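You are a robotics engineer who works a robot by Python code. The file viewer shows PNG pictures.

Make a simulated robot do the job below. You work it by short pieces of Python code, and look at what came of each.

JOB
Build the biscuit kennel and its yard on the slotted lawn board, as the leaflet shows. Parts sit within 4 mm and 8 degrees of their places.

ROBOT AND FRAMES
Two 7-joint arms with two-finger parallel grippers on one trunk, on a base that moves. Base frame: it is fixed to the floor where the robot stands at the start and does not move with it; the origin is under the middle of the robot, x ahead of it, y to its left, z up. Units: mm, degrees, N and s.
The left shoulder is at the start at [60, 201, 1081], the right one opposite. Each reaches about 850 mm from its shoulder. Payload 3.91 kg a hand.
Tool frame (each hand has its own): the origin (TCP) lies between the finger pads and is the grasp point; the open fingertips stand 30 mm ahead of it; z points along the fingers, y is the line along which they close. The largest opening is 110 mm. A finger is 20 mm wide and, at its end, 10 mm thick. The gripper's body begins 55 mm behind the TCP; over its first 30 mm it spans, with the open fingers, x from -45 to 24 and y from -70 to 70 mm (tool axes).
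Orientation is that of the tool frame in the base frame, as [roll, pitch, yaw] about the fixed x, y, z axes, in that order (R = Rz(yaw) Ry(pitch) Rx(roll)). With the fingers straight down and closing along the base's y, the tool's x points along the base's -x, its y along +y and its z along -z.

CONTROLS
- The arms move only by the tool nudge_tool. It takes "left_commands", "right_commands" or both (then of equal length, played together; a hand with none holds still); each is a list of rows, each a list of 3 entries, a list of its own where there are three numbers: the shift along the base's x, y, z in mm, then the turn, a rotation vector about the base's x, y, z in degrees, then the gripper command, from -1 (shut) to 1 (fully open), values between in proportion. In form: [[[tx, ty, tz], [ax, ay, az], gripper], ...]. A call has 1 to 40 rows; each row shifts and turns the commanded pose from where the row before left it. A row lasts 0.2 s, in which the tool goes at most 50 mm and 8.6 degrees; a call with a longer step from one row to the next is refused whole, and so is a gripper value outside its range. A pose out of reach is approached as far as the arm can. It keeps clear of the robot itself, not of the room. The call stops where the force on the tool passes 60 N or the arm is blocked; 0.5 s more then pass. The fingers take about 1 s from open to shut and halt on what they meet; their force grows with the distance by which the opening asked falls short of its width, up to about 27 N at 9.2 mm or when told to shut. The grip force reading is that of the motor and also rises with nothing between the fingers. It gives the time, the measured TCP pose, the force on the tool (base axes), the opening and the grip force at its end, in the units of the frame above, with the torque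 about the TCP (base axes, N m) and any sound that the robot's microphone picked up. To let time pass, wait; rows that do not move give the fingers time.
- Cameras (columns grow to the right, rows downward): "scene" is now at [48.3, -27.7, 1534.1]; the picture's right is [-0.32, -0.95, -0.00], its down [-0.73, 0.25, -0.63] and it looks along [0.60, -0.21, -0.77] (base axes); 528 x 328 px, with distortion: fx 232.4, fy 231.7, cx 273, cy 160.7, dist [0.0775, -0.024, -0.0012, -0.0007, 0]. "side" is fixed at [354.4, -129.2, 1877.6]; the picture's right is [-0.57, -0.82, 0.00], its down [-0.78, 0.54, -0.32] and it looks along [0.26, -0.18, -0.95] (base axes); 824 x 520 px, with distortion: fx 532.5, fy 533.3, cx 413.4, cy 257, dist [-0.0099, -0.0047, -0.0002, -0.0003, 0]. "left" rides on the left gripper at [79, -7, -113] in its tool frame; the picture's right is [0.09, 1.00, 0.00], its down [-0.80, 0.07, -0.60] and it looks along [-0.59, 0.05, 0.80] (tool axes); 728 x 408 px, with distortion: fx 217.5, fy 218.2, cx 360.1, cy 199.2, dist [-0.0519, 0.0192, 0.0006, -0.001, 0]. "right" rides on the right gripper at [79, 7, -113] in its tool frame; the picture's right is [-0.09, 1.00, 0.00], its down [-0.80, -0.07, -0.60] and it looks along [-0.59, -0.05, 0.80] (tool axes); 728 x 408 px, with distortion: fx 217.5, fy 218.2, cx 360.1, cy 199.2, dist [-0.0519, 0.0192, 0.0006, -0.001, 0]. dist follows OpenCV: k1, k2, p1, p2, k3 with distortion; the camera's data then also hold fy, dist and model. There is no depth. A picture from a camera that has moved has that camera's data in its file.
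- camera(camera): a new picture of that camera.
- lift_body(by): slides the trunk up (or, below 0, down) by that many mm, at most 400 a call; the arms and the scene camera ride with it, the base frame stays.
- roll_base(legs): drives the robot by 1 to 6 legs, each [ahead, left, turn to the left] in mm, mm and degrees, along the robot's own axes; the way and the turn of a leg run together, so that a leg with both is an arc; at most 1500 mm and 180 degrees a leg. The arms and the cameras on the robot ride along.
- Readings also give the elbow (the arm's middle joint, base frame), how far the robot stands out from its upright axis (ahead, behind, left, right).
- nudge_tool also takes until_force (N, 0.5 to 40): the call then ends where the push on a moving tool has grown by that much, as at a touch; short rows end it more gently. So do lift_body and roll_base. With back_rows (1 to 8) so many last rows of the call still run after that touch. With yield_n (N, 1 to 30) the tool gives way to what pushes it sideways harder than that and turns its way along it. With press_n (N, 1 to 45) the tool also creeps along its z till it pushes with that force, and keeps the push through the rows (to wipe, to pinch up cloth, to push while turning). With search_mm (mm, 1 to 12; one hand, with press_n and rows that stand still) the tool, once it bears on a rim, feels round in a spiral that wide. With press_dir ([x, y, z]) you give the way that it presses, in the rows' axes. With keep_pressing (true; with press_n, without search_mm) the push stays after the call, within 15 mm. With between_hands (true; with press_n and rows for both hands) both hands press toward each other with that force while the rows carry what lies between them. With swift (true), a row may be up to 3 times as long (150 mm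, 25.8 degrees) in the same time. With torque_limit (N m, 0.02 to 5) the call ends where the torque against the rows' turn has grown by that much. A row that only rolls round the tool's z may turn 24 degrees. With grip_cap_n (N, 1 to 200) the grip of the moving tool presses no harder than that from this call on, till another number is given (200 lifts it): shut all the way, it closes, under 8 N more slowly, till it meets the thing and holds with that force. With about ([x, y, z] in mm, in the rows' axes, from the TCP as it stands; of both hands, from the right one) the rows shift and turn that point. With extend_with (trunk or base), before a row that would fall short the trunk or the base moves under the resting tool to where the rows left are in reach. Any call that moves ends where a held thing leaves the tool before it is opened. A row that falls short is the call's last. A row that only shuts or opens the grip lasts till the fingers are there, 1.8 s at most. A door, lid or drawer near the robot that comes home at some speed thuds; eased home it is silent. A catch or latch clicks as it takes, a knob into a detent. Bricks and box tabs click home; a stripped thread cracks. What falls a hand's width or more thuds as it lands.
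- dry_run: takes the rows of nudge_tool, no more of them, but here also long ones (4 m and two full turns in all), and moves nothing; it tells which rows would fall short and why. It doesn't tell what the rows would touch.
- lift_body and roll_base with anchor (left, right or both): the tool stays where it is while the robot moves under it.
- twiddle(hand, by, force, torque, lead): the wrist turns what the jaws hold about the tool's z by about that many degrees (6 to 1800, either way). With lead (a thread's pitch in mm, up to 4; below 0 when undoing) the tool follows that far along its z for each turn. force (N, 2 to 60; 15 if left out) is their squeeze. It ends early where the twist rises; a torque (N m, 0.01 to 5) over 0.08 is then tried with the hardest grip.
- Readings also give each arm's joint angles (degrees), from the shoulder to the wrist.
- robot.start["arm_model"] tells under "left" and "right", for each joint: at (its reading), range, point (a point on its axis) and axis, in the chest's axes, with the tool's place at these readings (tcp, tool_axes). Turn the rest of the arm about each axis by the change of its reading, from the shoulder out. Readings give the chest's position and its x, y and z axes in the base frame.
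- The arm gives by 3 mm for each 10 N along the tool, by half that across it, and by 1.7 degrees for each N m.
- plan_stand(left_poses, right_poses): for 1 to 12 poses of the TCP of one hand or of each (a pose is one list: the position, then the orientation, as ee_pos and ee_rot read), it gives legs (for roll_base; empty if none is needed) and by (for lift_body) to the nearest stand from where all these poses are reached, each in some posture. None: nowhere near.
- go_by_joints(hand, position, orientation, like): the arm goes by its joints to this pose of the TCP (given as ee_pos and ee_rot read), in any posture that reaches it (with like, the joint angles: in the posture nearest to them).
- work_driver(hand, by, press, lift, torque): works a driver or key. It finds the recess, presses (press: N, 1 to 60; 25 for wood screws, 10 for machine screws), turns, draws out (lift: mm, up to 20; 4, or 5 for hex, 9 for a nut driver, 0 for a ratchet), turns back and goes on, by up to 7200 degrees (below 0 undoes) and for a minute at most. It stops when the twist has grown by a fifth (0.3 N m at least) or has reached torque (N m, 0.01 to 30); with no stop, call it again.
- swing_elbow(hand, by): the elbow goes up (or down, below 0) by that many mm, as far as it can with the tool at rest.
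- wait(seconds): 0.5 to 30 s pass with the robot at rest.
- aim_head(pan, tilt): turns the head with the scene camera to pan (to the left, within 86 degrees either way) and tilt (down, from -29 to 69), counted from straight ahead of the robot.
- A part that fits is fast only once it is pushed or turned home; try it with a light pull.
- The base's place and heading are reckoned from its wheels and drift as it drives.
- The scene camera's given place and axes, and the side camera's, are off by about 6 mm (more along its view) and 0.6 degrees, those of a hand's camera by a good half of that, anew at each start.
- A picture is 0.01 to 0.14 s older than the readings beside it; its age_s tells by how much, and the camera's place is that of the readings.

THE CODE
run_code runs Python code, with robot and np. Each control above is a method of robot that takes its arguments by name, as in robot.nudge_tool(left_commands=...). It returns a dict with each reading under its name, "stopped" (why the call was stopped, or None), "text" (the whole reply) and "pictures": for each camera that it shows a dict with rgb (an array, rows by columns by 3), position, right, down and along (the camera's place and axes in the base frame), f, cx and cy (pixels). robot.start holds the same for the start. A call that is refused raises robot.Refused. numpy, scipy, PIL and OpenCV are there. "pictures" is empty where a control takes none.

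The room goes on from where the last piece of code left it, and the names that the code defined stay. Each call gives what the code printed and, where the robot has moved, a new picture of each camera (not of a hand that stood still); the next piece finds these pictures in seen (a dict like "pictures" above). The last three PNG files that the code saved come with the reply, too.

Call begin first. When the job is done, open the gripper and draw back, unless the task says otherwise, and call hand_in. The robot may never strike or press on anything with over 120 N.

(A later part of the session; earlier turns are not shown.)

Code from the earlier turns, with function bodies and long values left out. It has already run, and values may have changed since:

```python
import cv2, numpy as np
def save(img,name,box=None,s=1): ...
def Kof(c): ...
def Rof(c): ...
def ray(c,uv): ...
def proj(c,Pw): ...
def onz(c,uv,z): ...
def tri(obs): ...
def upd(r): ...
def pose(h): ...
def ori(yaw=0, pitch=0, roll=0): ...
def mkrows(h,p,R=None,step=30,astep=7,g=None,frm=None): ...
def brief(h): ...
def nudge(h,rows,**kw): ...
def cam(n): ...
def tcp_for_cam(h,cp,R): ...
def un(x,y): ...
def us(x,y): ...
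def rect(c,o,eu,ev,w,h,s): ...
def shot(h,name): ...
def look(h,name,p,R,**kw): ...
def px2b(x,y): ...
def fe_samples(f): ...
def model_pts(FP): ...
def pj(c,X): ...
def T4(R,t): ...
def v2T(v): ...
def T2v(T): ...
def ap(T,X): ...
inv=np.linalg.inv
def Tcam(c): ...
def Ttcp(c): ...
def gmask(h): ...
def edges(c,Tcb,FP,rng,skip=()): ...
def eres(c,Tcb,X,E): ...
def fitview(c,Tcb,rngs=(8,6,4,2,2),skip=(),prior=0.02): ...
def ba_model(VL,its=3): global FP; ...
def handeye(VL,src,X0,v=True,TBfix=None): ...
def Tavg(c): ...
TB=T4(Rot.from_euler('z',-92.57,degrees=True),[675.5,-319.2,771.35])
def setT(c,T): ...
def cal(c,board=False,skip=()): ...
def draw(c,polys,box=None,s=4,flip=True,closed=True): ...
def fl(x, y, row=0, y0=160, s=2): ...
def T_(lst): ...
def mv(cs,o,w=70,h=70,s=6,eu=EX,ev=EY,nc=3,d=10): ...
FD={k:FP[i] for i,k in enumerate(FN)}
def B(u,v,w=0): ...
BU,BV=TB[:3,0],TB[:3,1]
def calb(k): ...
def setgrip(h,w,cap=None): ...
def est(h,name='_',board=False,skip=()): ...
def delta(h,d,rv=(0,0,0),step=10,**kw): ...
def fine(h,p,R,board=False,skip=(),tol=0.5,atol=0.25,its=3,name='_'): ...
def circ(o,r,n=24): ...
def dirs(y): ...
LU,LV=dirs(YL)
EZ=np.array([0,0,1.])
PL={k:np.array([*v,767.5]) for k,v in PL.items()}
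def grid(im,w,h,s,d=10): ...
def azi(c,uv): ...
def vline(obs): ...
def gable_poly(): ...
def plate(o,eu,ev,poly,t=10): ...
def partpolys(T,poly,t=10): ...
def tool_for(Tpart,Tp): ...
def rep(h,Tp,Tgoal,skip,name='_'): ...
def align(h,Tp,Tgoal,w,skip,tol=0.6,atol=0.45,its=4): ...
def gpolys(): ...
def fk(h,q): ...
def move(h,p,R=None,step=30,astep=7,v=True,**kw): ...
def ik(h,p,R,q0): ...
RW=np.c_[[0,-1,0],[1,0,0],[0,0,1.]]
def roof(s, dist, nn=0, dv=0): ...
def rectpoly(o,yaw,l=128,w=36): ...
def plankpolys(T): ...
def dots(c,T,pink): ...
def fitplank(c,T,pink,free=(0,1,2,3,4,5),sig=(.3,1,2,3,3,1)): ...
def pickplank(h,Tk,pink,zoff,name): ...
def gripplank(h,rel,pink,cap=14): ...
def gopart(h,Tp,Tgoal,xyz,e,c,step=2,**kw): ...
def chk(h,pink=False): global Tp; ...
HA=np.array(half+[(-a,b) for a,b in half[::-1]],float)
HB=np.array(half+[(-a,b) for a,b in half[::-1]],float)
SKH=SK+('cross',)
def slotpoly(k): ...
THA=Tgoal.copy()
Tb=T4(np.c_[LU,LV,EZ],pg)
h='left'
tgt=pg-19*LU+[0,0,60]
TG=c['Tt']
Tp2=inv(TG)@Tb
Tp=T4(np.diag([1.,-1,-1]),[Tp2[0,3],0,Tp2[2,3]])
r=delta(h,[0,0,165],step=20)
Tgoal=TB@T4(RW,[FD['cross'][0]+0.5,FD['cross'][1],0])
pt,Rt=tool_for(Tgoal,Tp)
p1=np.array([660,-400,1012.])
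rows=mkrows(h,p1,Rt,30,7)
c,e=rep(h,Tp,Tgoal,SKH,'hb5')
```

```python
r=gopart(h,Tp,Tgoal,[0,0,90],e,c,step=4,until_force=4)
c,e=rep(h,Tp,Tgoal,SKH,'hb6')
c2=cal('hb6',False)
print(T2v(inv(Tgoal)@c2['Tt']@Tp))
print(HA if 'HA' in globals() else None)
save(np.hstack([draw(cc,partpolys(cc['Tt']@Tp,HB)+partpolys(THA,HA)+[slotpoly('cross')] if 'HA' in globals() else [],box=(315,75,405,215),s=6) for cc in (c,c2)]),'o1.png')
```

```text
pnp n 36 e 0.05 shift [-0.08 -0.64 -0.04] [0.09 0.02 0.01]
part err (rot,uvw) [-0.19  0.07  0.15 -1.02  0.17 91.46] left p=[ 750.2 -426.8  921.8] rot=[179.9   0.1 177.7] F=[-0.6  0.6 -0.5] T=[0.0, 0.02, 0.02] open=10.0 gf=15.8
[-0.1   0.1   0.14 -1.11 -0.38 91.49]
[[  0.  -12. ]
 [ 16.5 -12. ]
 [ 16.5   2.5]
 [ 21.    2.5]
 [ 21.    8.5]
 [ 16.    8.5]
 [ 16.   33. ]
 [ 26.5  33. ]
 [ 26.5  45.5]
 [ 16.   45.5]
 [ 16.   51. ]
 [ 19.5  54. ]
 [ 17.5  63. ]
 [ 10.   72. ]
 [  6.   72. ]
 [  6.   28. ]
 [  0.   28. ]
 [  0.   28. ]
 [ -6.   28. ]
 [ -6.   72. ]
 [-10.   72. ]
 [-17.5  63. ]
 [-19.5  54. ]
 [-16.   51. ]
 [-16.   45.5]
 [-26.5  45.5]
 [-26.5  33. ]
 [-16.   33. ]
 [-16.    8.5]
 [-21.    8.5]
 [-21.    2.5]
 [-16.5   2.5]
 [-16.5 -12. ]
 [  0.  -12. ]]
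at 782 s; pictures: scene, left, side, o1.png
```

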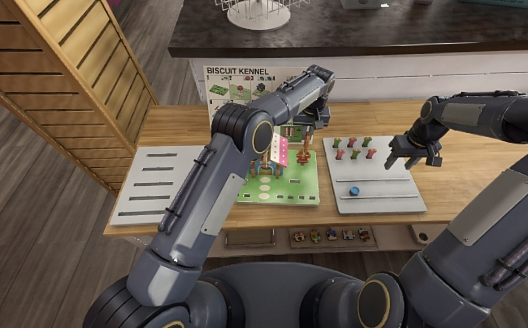

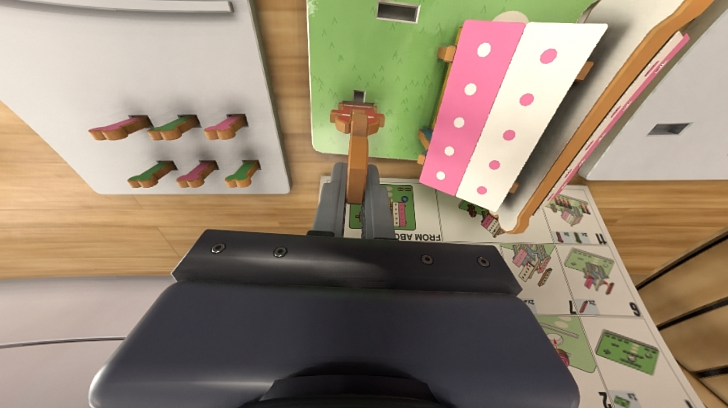

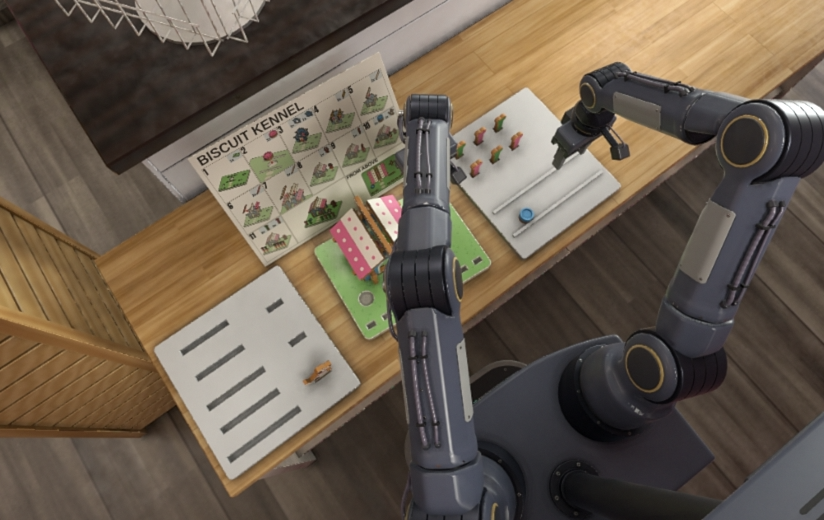

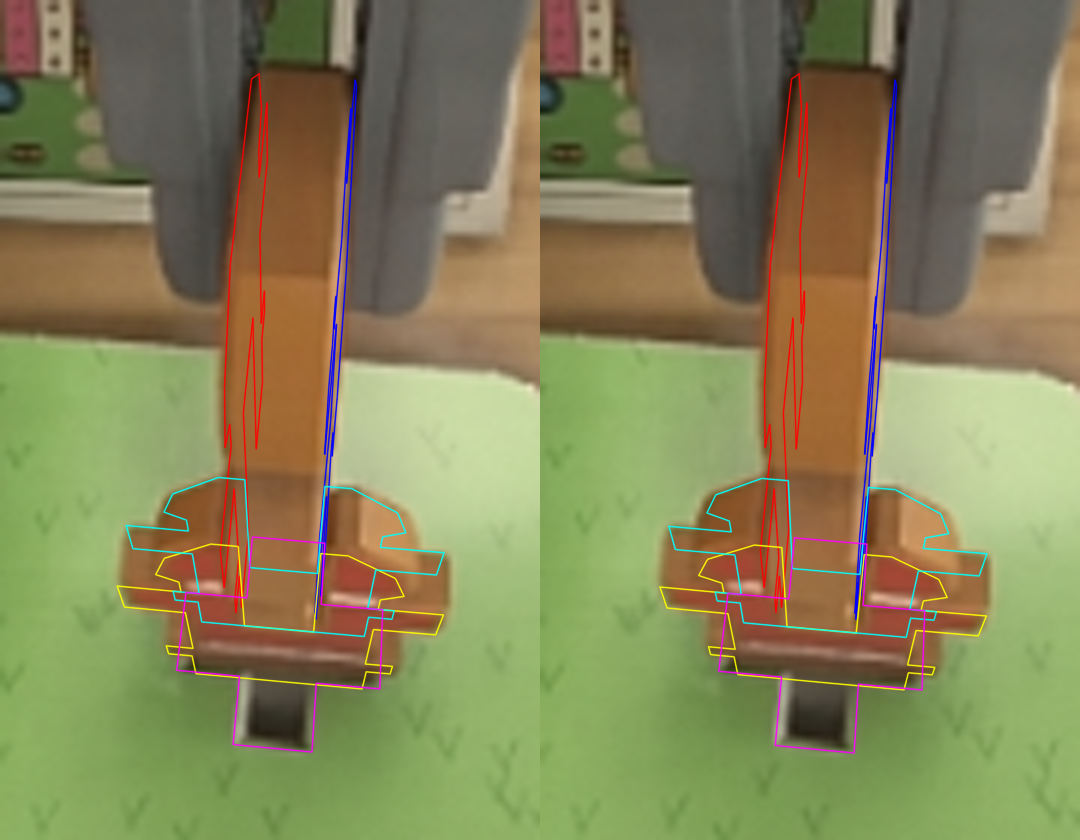

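```python
r=gopart(h,Tp,Tgoal,[-0.4,0,70],e,c,step=2,until_force=3);print(r['stopped'])
c,e=rep(h,Tp,Tgoal,SKH,'hb7')
save(draw(c,partpolys(c['Tt']@Tp,HB)+partpolys(THA,HA)+[slotpoly('cross')],box=(315,75,405,215),s=6),'o1.png')
```

```text
None
pnp n 34 e 0.06 shift [-0.46  0.98 -0.98] [0.05 0.02 0.  ]
part err (rot,uvw) [-0.24  0.08  0.18 -0.63  0.54 69.68] left p=[ 750.8 -430.   901.6] rot=[179.9   0.1 177.7] F=[ 0.   0.6 -0.1] T=[0.0, 0.01, 0.0] open=10.0 gf=15.8
at 785 s; pictures: scene, left, side, o1.png
```

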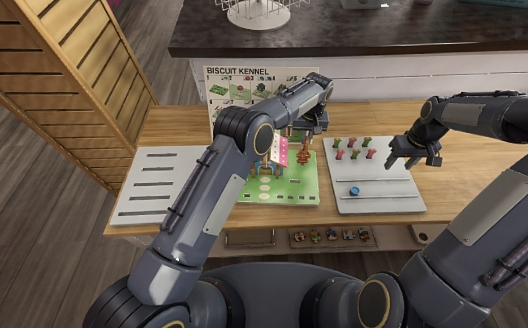

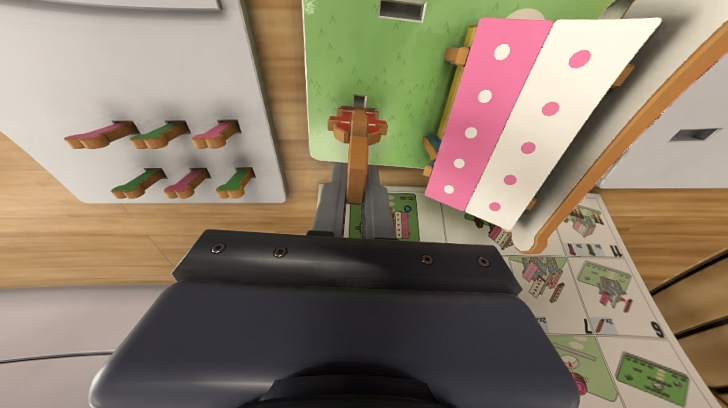

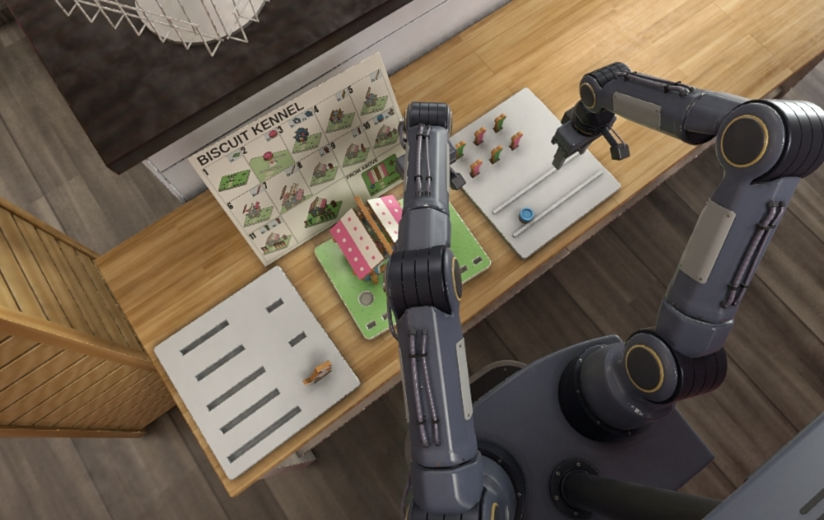

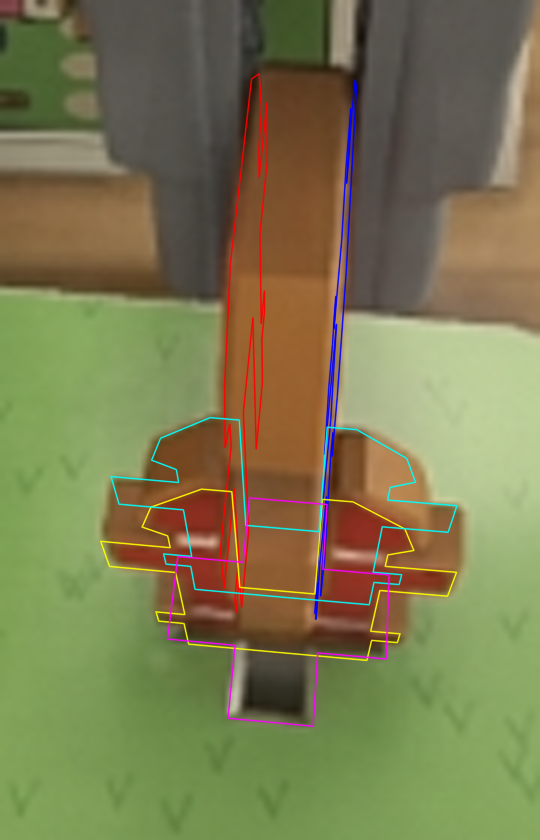

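```python
r=gopart(h,Tp,Tgoal,[-0.4,0.2,30],e,c,step=2,until_force=3);print(r['stopped'])
c,e=rep(h,Tp,Tgoal,SKH,'hb8')
save(draw(c,partpolys(c['Tt']@Tp,HB)+partpolys(THA,HA)+[slotpoly('cross')],box=(315,75,405,215),s=6),'o1.png')
```

```text
None
pnp n 17 e 9 shift [0. 0. 0.] [ 0.  0. -0.]
part err (rot,uvw) [-0.14  0.11  0.21 -0.95 -0.44 30.21] left p=[ 750.7 -427.8  861. ] rot=[179.9   0.1 177.7] F=[ 0.5  0.7 -0.2] T=[0.01, -0.01, 0.01] open=10.0 gf=15.4
at 790 s; pictures: scene, left, side, o1.png
```

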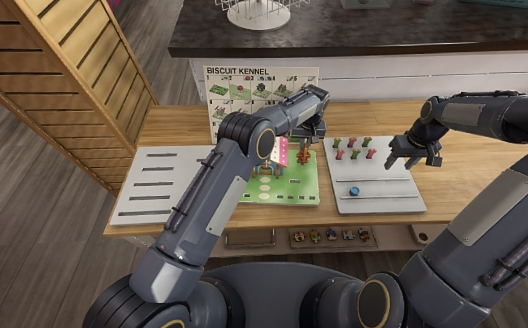

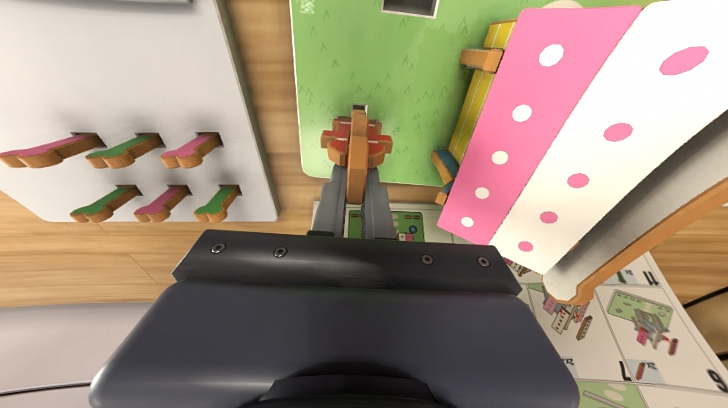

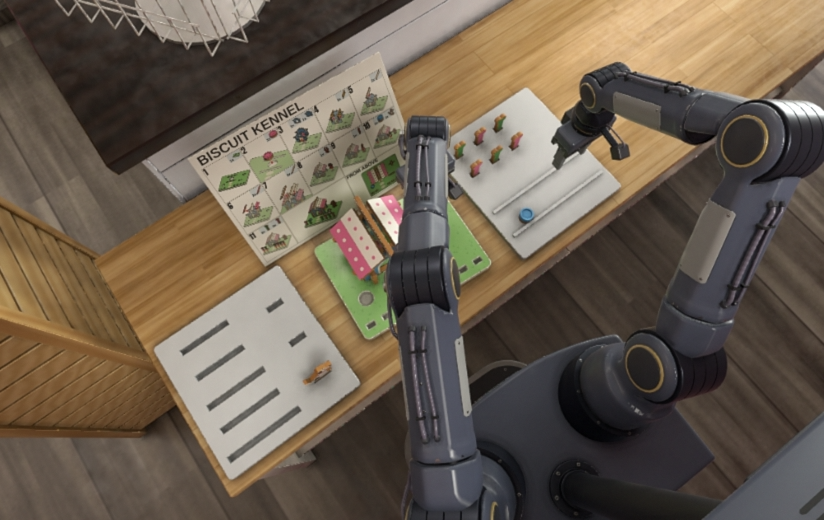

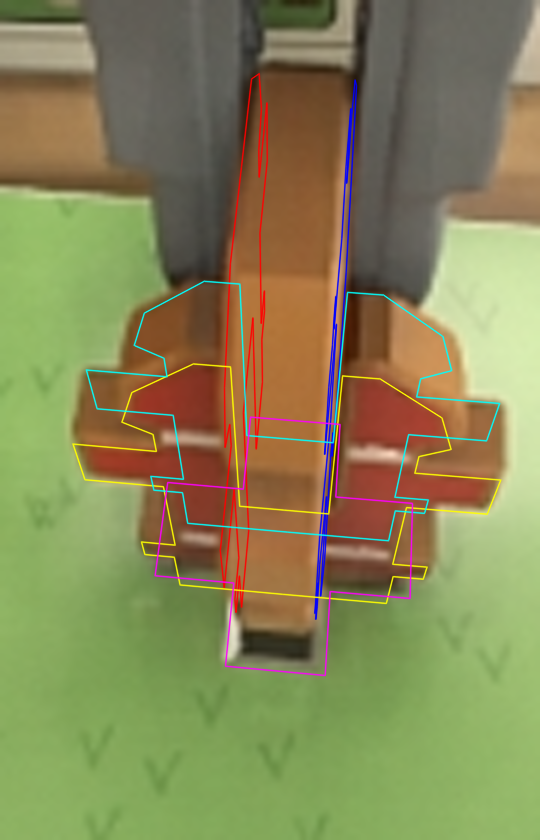

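```python
r=delta(h,[-0.3,-0.3,-32],step=1.5,until_force=3.5);print(r['stopped'])
c,e=rep(h,Tp,Tgoal,SKH,'hb9')
save(draw(c,partpolys(c['Tt']@Tp,HB)+partpolys(THA,HA)+[slotpoly('cross')],box=(305,75,415,215),s=6),'o1.png')
```

```text
STOPPED: stopped in row 22 (left hand): the force on the tool changed by as much as was asked; the commanded pose now lies on the row's line, as far along as the tool got
stopped in row 22 (left hand): the force on the tool changed by as much as was asked; the commanded pose now lies on the row's line, as far along as the tool got
pnp n 15 e 9 shift [-0.  0.  0.] [ 0. -0. -0.]
part err (rot,uvw) [-0.11  0.14  0.23 -0.32  0.33  0.44] left p=[ 749.  -429.4  830.5] rot=[179.9   0.1 177.7] F=[0.7 0.4 0.5] T=[0.0, 0.01, 0.01] open=10.0 gf=15.8
at 796 s; pictures: scene, left, side, o1.png
```

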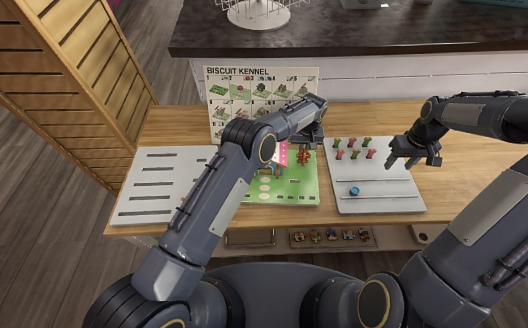

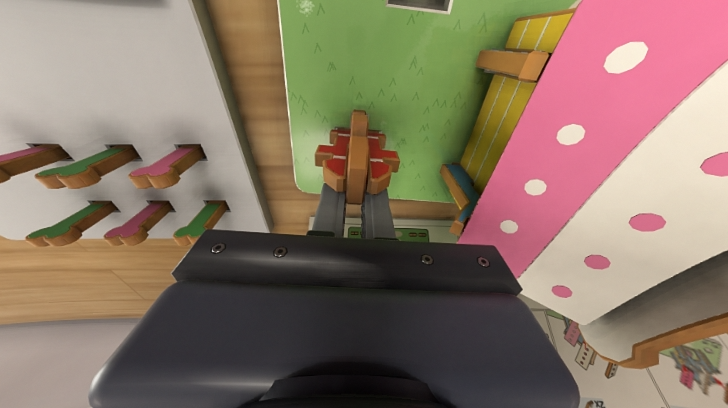

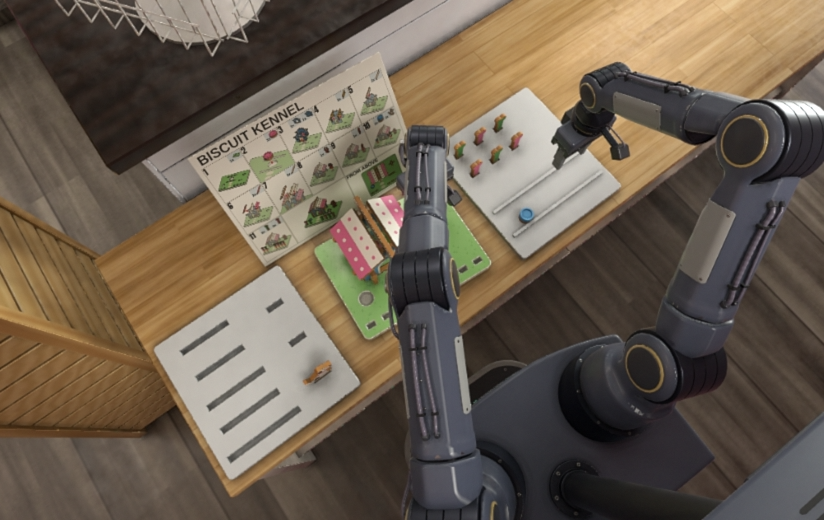

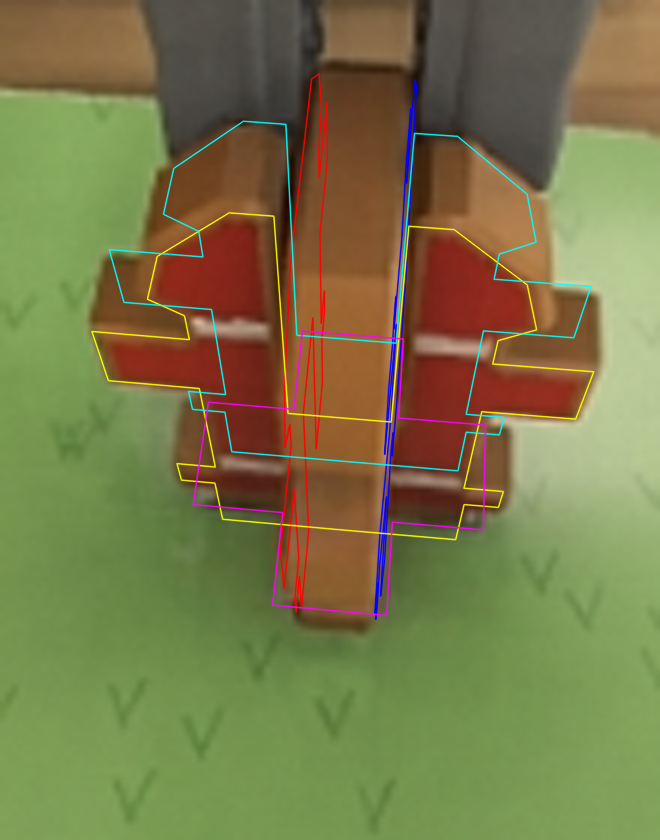

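```python
r=setgrip(h,26);print(brief(h))
r=delta(h,2*BV+[0,0,0],step=2,until_force=3)
r=delta(h,[0,0,70],step=5,until_force=3);print(r['stopped'],brief(h))
c=est(h,'hb10',True,SKH)
THB=Tgoal.copy()
save(draw(c,partpolys(THB,HB)+partpolys(THA,HA),s=7),'o1.png')
```

```text
left p=[ 749.1 -429.4  830.5] rot=[179.8   0.  177.7] F=[-0.2  0.1 -0.1] T=[0.02, -0.03, -0.01] open=26.0 gf=0.0
None left p=[ 751.1 -427.4  899.7] rot=[179.8   0.  177.7] F=[-0.8  0.3 -0.1] T=[0.01, 0.02, 0.0] open=26.0 gf=0.1
pnp n 30 e 0.09 shift [ 0.05 -1.01 -0.04] [-0.01 -0.   -0.07]
at 801 s; pictures: scene, left, side, o1.png
```

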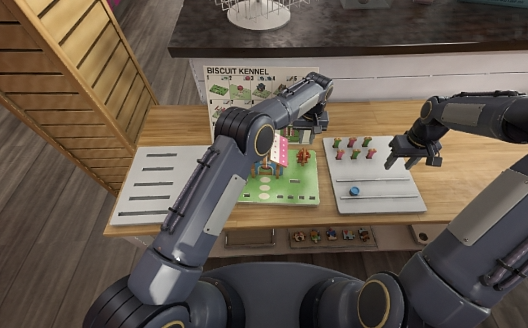

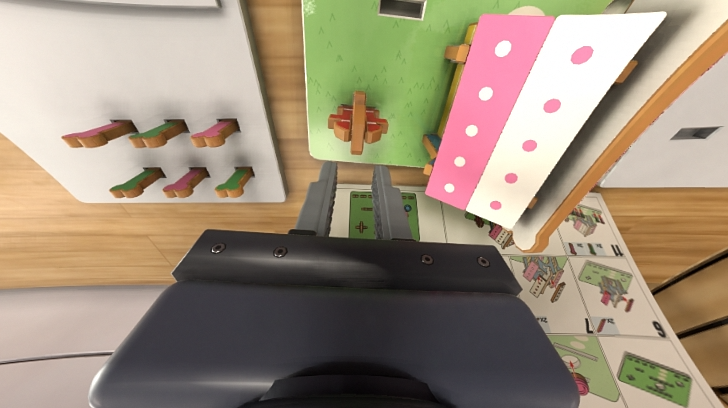

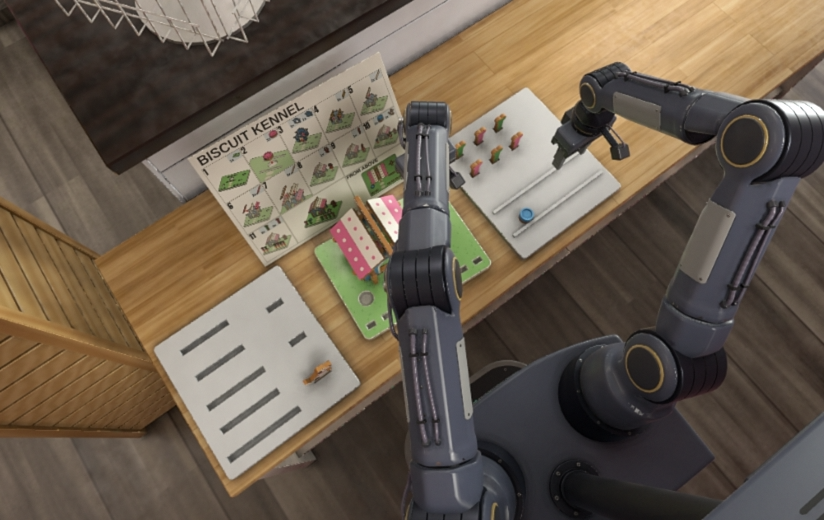

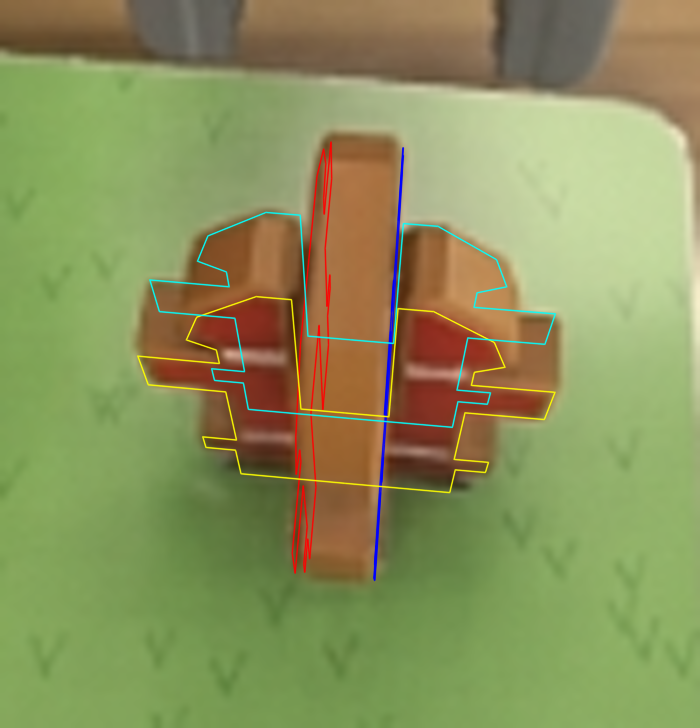

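```python
p,_=pose(h)
move(h,[p[0]-20,p[1],1000],Rt,step=20)
pd=PL['dog'].copy()
move(h,[600,-150,1000],ori(2.2),step=30)
move(h,[pd[0]+10,pd[1],905],ori(2.2),step=20)
cD0=est(h,'dg0')
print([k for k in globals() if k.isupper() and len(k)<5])
save(mv([cD0],pd-5*LV+[0,0,25],100,90,7,LU,EZ,1),'o1.png')
```

```text
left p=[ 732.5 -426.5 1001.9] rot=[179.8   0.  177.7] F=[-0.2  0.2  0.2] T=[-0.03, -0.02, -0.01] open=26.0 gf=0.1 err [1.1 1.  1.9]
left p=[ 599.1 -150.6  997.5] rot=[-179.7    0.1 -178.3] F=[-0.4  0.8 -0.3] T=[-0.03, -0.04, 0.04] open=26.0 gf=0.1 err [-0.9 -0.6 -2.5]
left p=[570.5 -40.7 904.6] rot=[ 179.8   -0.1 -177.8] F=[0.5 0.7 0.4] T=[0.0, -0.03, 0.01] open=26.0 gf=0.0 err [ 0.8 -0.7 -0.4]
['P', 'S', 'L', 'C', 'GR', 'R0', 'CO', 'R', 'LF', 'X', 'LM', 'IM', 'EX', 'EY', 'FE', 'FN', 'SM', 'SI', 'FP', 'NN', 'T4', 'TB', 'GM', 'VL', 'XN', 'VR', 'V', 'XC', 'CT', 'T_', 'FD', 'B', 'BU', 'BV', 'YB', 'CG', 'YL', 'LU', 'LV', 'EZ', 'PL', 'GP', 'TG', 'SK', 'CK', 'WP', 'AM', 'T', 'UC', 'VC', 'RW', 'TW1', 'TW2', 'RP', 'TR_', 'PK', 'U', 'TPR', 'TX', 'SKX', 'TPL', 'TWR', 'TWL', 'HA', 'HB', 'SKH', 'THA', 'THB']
at 809 s; pictures: scene, left, side, o1.png
```

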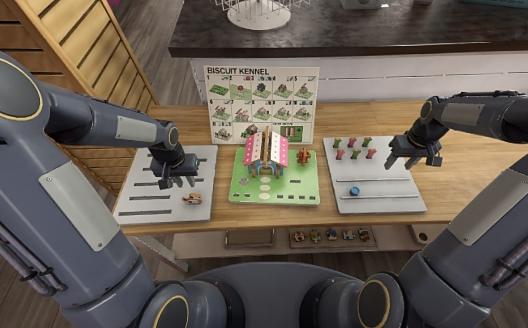

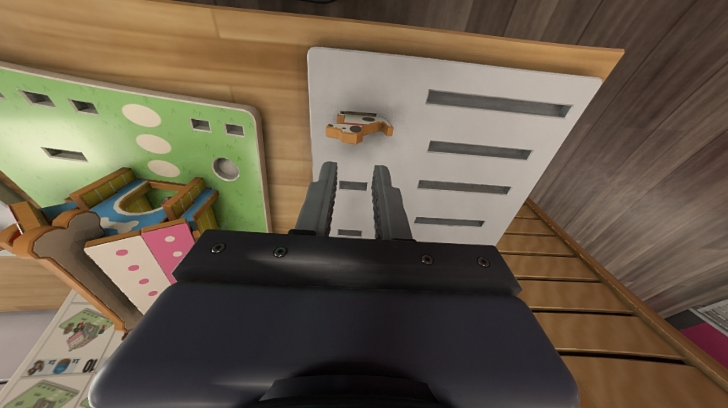

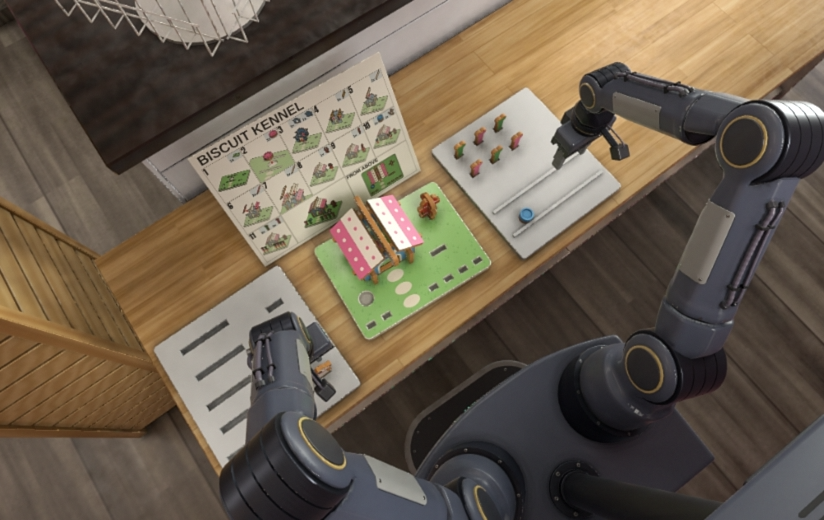

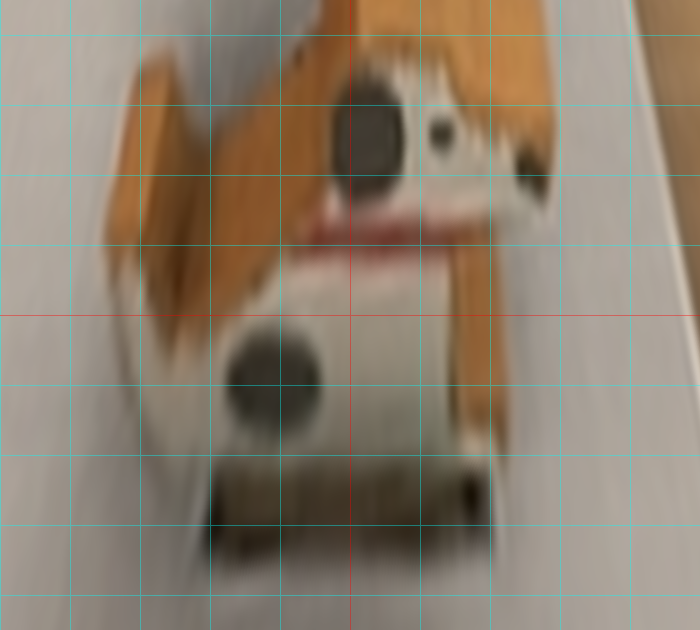

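```python
DG=np.array([[-17.5,-12],[17.5,-12],[17.5,3],[22,3],[22,8],[15,8],[15,38],[28,40],[28,48],[16,53],[10,61],[0,61],[-3,42],[-10,32],[-24,20],[-30,35],[-35,33],[-28,12],[-22,3],[-17.5,3]],float)
pg=pd-1.0*LU
Rg=ori(92.2)
setgrip(h,34)
move(h,pg+4*LU+[0,0,112],Rg,step=15,astep=7)
c=fine(h,pg+4*LU+[0,0,112],Rg,name='dg1')
Tb=T4(np.c_[LU,LV,EZ],pg)
save(np.hstack([draw(c,partpolys(Tb,DG),box=(310,80,410,200),s=6),draw(cD0,partpolys(Tb,DG),box=(310,60,410,180),s=6)]),'o1.png')
```

```text
left p=[559.5 -42.2 878.1] rot=[180.    0.1 -87.7] F=[ 1.3 -0.2  0.4] T=[-0.01, 0.0, 0.01] open=33.8 gf=0.0 err [-0.32  0.8  -1.4 ]
  fine err [-0.86  0.73 -0.8 ] [ 0.03 -0.07 -0.11]
  fine err [ 1.33 -1.76  0.94] [0.13 0.04 0.4 ]
  fine err [-0.09  2.64 -0.37] [ 0.18  0.04 -0.18]
  fine err [ 0.23 -1.61 -0.35] [-0.28 -0.31  0.04]
at 816 s; pictures: scene, left, side, o1.png
```

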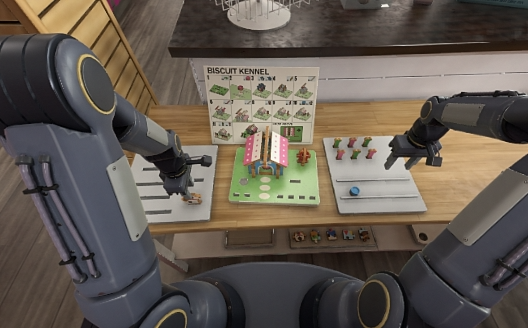

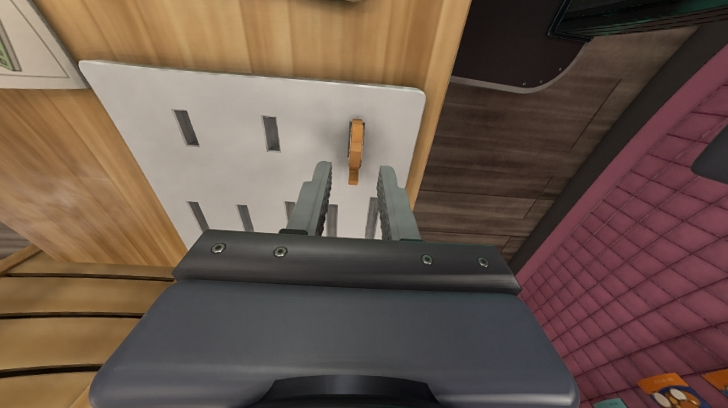

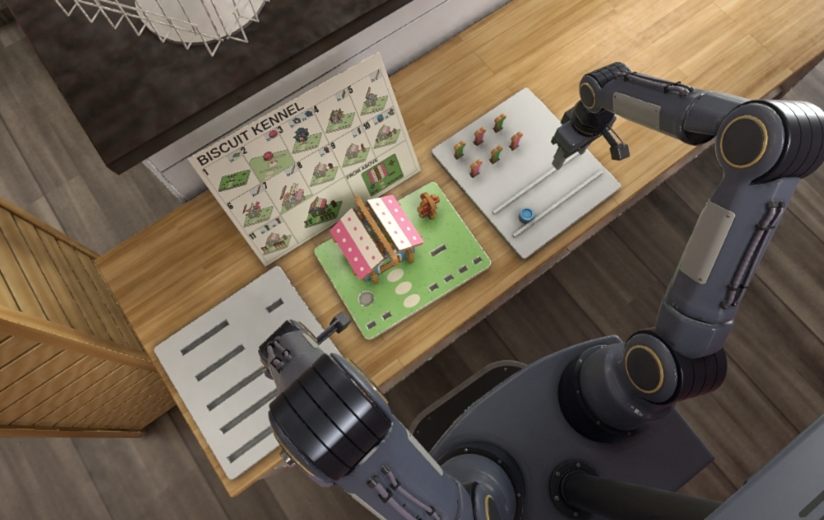

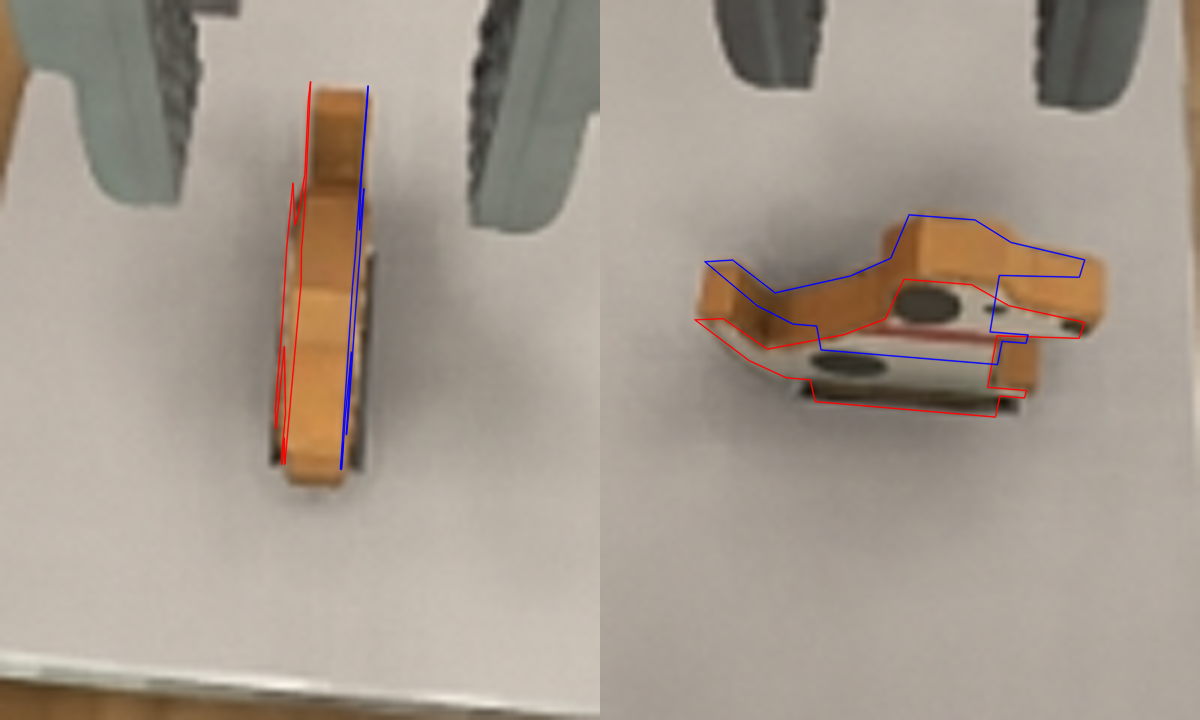

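```python
pg=pd-0.8*LU+0.8*LV
Tb=T4(np.c_[LU,LV,EZ],pg)
tgt=pg+3*LU+[0,0,56]
r=delta(h,tgt-c['Tt'][:3,3],step=4,until_force=4); print(r['stopped'],brief(h))
c=est(h,'dg2');print(c['Tt'][:3,3]-tgt)
save(draw(c,partpolys(Tb,DG),box=(290,90,430,240),s=5),'o1.png')
```

```text
None left p=[559.7 -41.4 824. ] rot=[-179.5   -0.4  -88. ] F=[ 0.4 -0.6  0.4] T=[0.0, 0.0, 0.02] open=33.8 gf=0.1
[-1.09  0.38  0.36]
at 820 s; pictures: scene, left, side, o1.png
```

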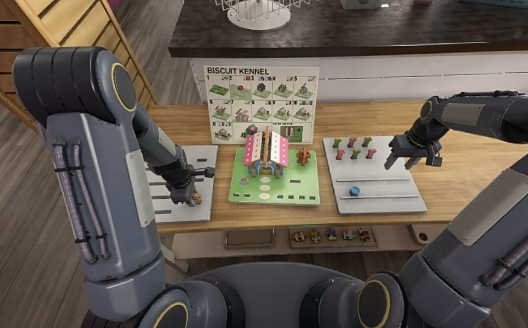

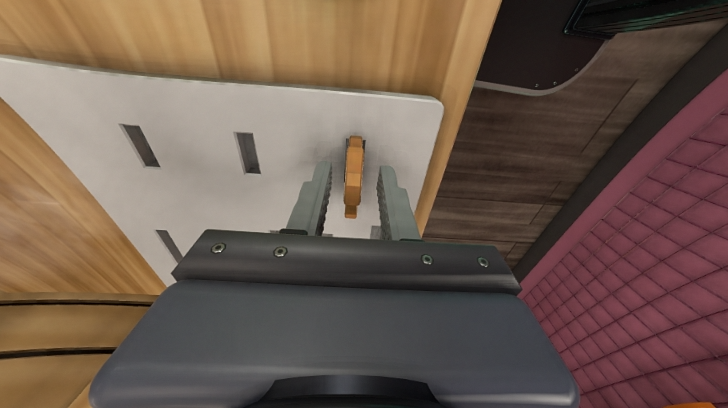

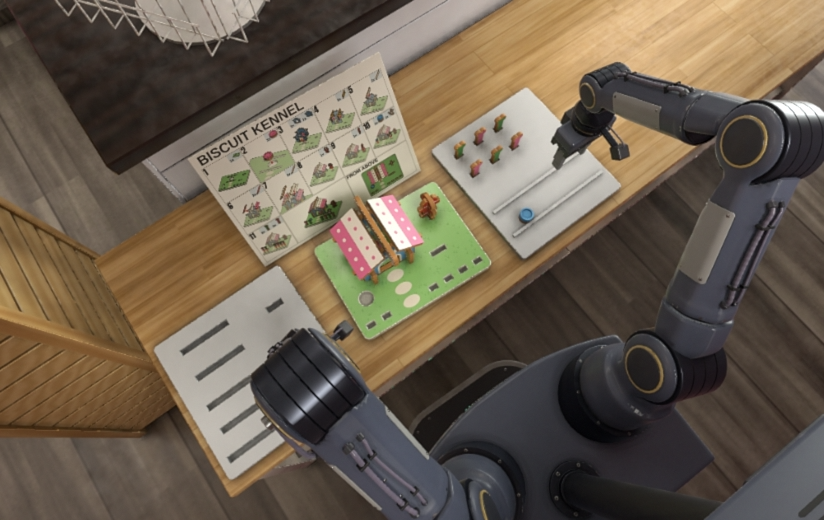

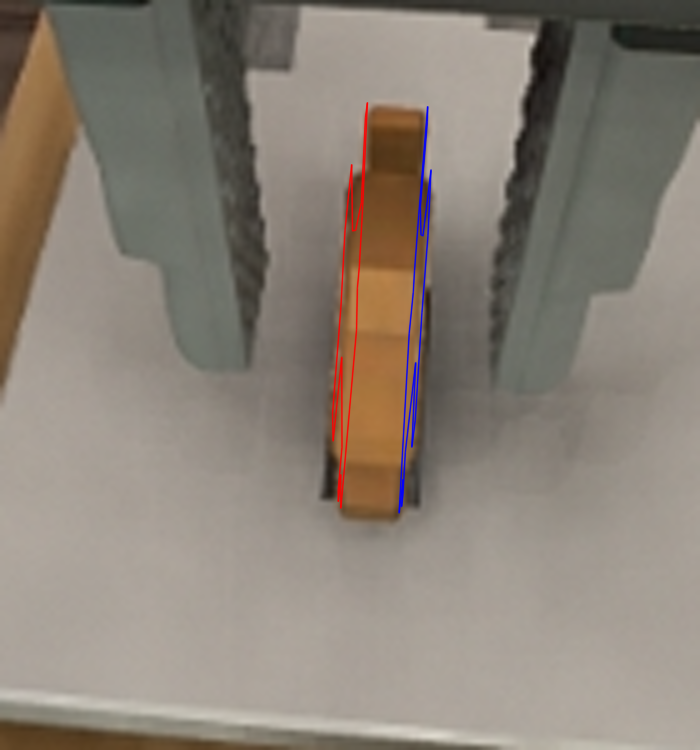

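```python
r=delta(h,[0.8,0,0],step=2)
r=setgrip(h,0,cap=16);print(brief(h))
c=est(h,'dg3');TG=c['Tt'];print(TG[:3,3]-tgt,brief(h))
Tp2=inv(TG)@Tb;print(Tp2)
Tp=T4(np.diag([1.,-1,-1]),[Tp2[0,3],0,Tp2[2,3]])
cg=c
r=delta(h,[0,0,20],step=3,until_force=6);print(r['stopped'],brief(h))
r=delta(h,[30,0,10],step=10);print(r['stopped'],brief(h))
c=est(h,'dg4')
save(np.hstack([draw(cg,partpolys(TG@Tp,DG),box=(290,90,430,240),s=5),draw(c,partpolys(c['Tt']@Tp,DG),box=(290,90,430,240),s=5)]),'o1.png')
save(mv([c],pd,70,40,10,LU,LV,1),'o2.png')
```

```text
left p=[560.  -40.8 823.2] rot=[-179.9   -0.2  -87.9] F=[-0.6 -0.4  1. ] T=[-0.03, 0.03, 0.03] open=9.8 gf=15.2
[-0.07  0.65  0.01] left p=[560.1 -40.6 823.4] rot=[-179.9   -0.3  -87.9] F=[ 0.2 -0.1  0.7] T=[0.01, 0.0, 0.0] open=9.7 gf=15.2
[[ 1.   -0.    0.   -2.6 ]
 [-0.   -1.   -0.    0.05]
 [ 0.    0.   -1.   56.  ]
 [ 0.    0.    0.    1.  ]]
None left p=[560.6 -40.2 843.1] rot=[-179.9   -0.2  -87.9] F=[0.  0.1 0.2] T=[-0.03, -0.02, -0.01] open=9.7 gf=15.0
None left p=[590.2 -40.7 853.6] rot=[-179.9   -0.3  -87.9] F=[-0.5  0.7 -1. ] T=[0.03, -0.03, 0.04] open=9.7 gf=15.7
at 826 s; pictures: scene, left, side, o1.png, o2.png
```

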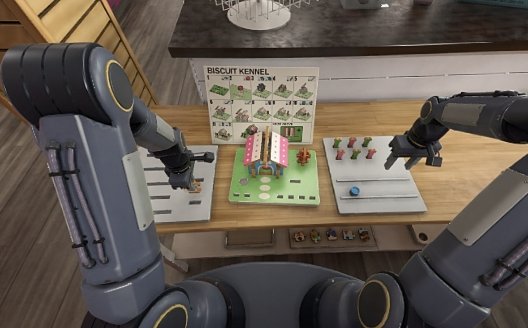

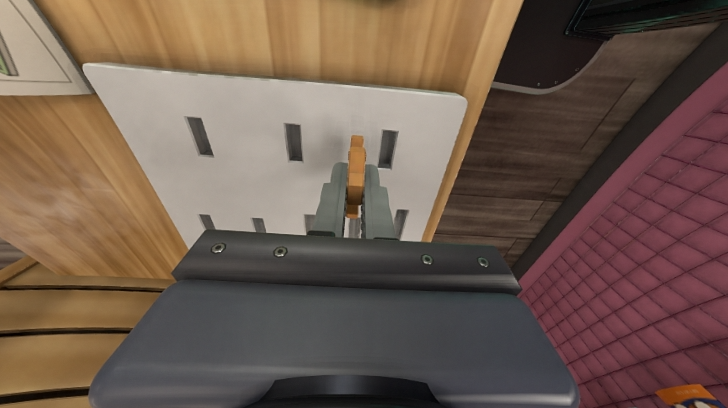

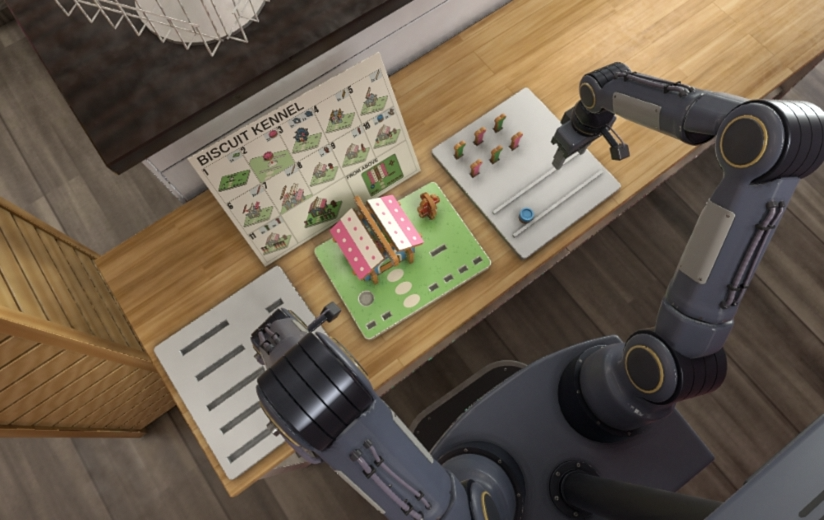

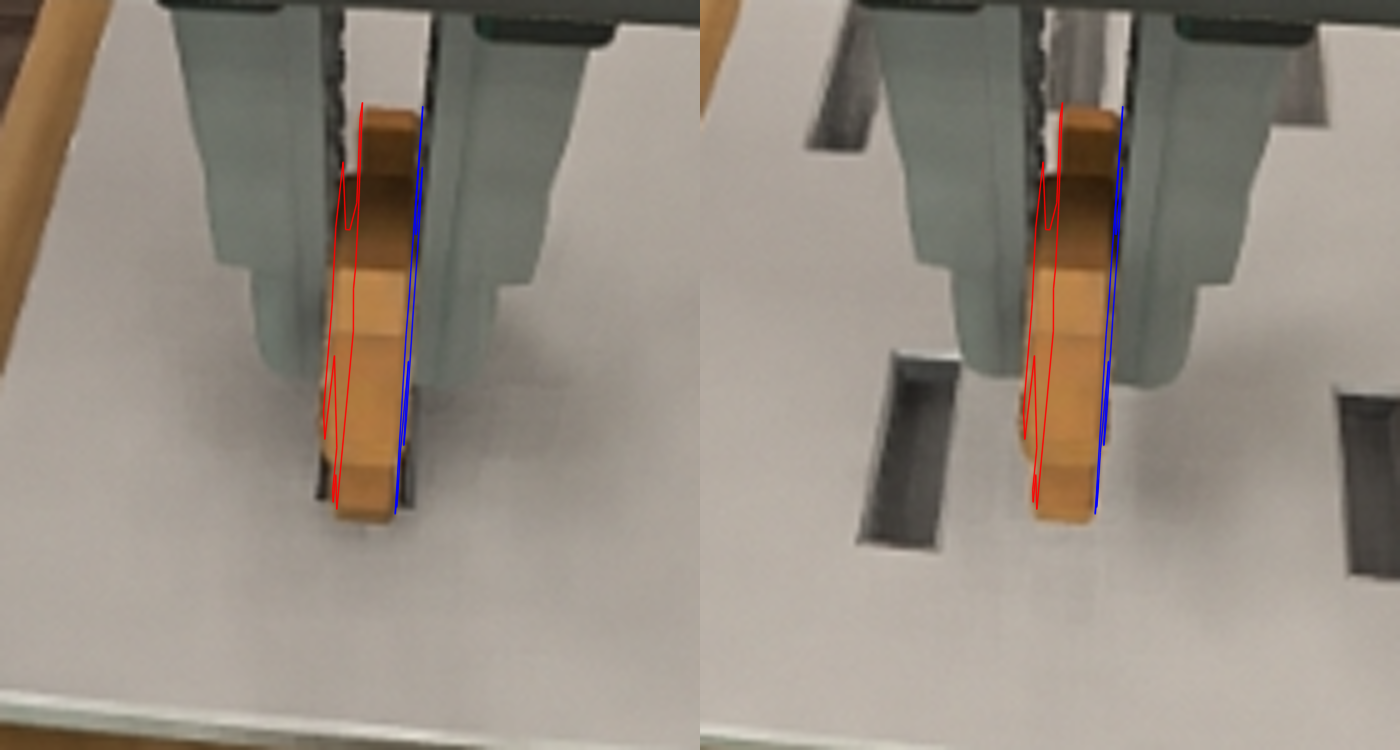

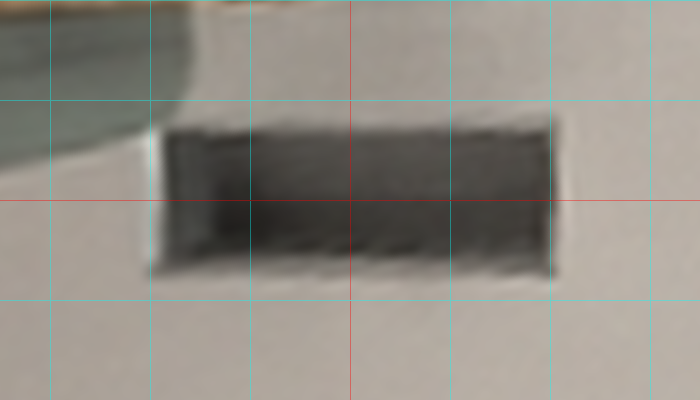

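```python
Tp=T4(np.diag([1.,-1,-1]),[Tp2[0,3]+0.2,0,Tp2[2,3]])
Tgoal=TB@T4(np.eye(3),[FD['dog'][0],FD['dog'][1],0])
pt,Rt=tool_for(Tgoal,Tp);print(pt,Rt.as_euler('xyz',degrees=True))
move(h,[590,-45,1000],Rg,step=25)
p1=np.array([610,pt[1],1000.])
print(robot.dry_run(left_commands=mkrows(h,p1,Rt,25,7))['text'][:300])
move(h,p1,Rt,step=25)
move(h,pt+[0,0,75],Rt,step=15)
SKH=tuple(SKH)
c,e=rep(h,Tp,Tgoal,SKH,'dg5')
save(draw(c,partpolys(c['Tt']@Tp,DG)+[slotpoly('dog')],box=(300,70,420,230),s=5),'o1.png')
```

```text
[ 642.4  -394.94  827.35] [-180.      0.    -92.57]
left p=[ 589.8  -45.5 1000.7] rot=[-179.9   -0.3  -87.9] F=[0.6 0.7 0.2] T=[-0.03, 0.01, -0.01] open=9.7 gf=15.2 err [-0.2 -0.5  0.7]
every row is in reach
left p=[ 608.6 -394.5  999.5] rot=[179.7   0.2 -92.2] F=[-0.5  0.3 -0.1] T=[-0.02, 0.0, 0.03] open=9.7 gf=15.4 err [-1.4   0.44 -0.5 ]
left p=[ 643.2 -395.   902.7] rot=[-179.9   -0.1  -92.8] F=[-0.9  0.2 -0.4] T=[0.01, -0.02, 0.0] open=9.7 gf=15.7 err [ 0.8  -0.06  0.35]
pnp n 136 e 0.1 shift [ 0.71 -0.35 -1.09] [ 0.15 -0.08  0.09]
part err (rot,uvw) [ 0.26  0.19 -0.14 -0.45  1.43 74.92] left p=[ 643.3 -394.9  902.9] rot=[-179.8    0.   -92.8] F=[ 0.5 -0.5 -1.1] T=[0.04, -0.04, 0.0] open=9.7 gf=15.6
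at 833 s; pictures: scene, left, side, o1.png
```

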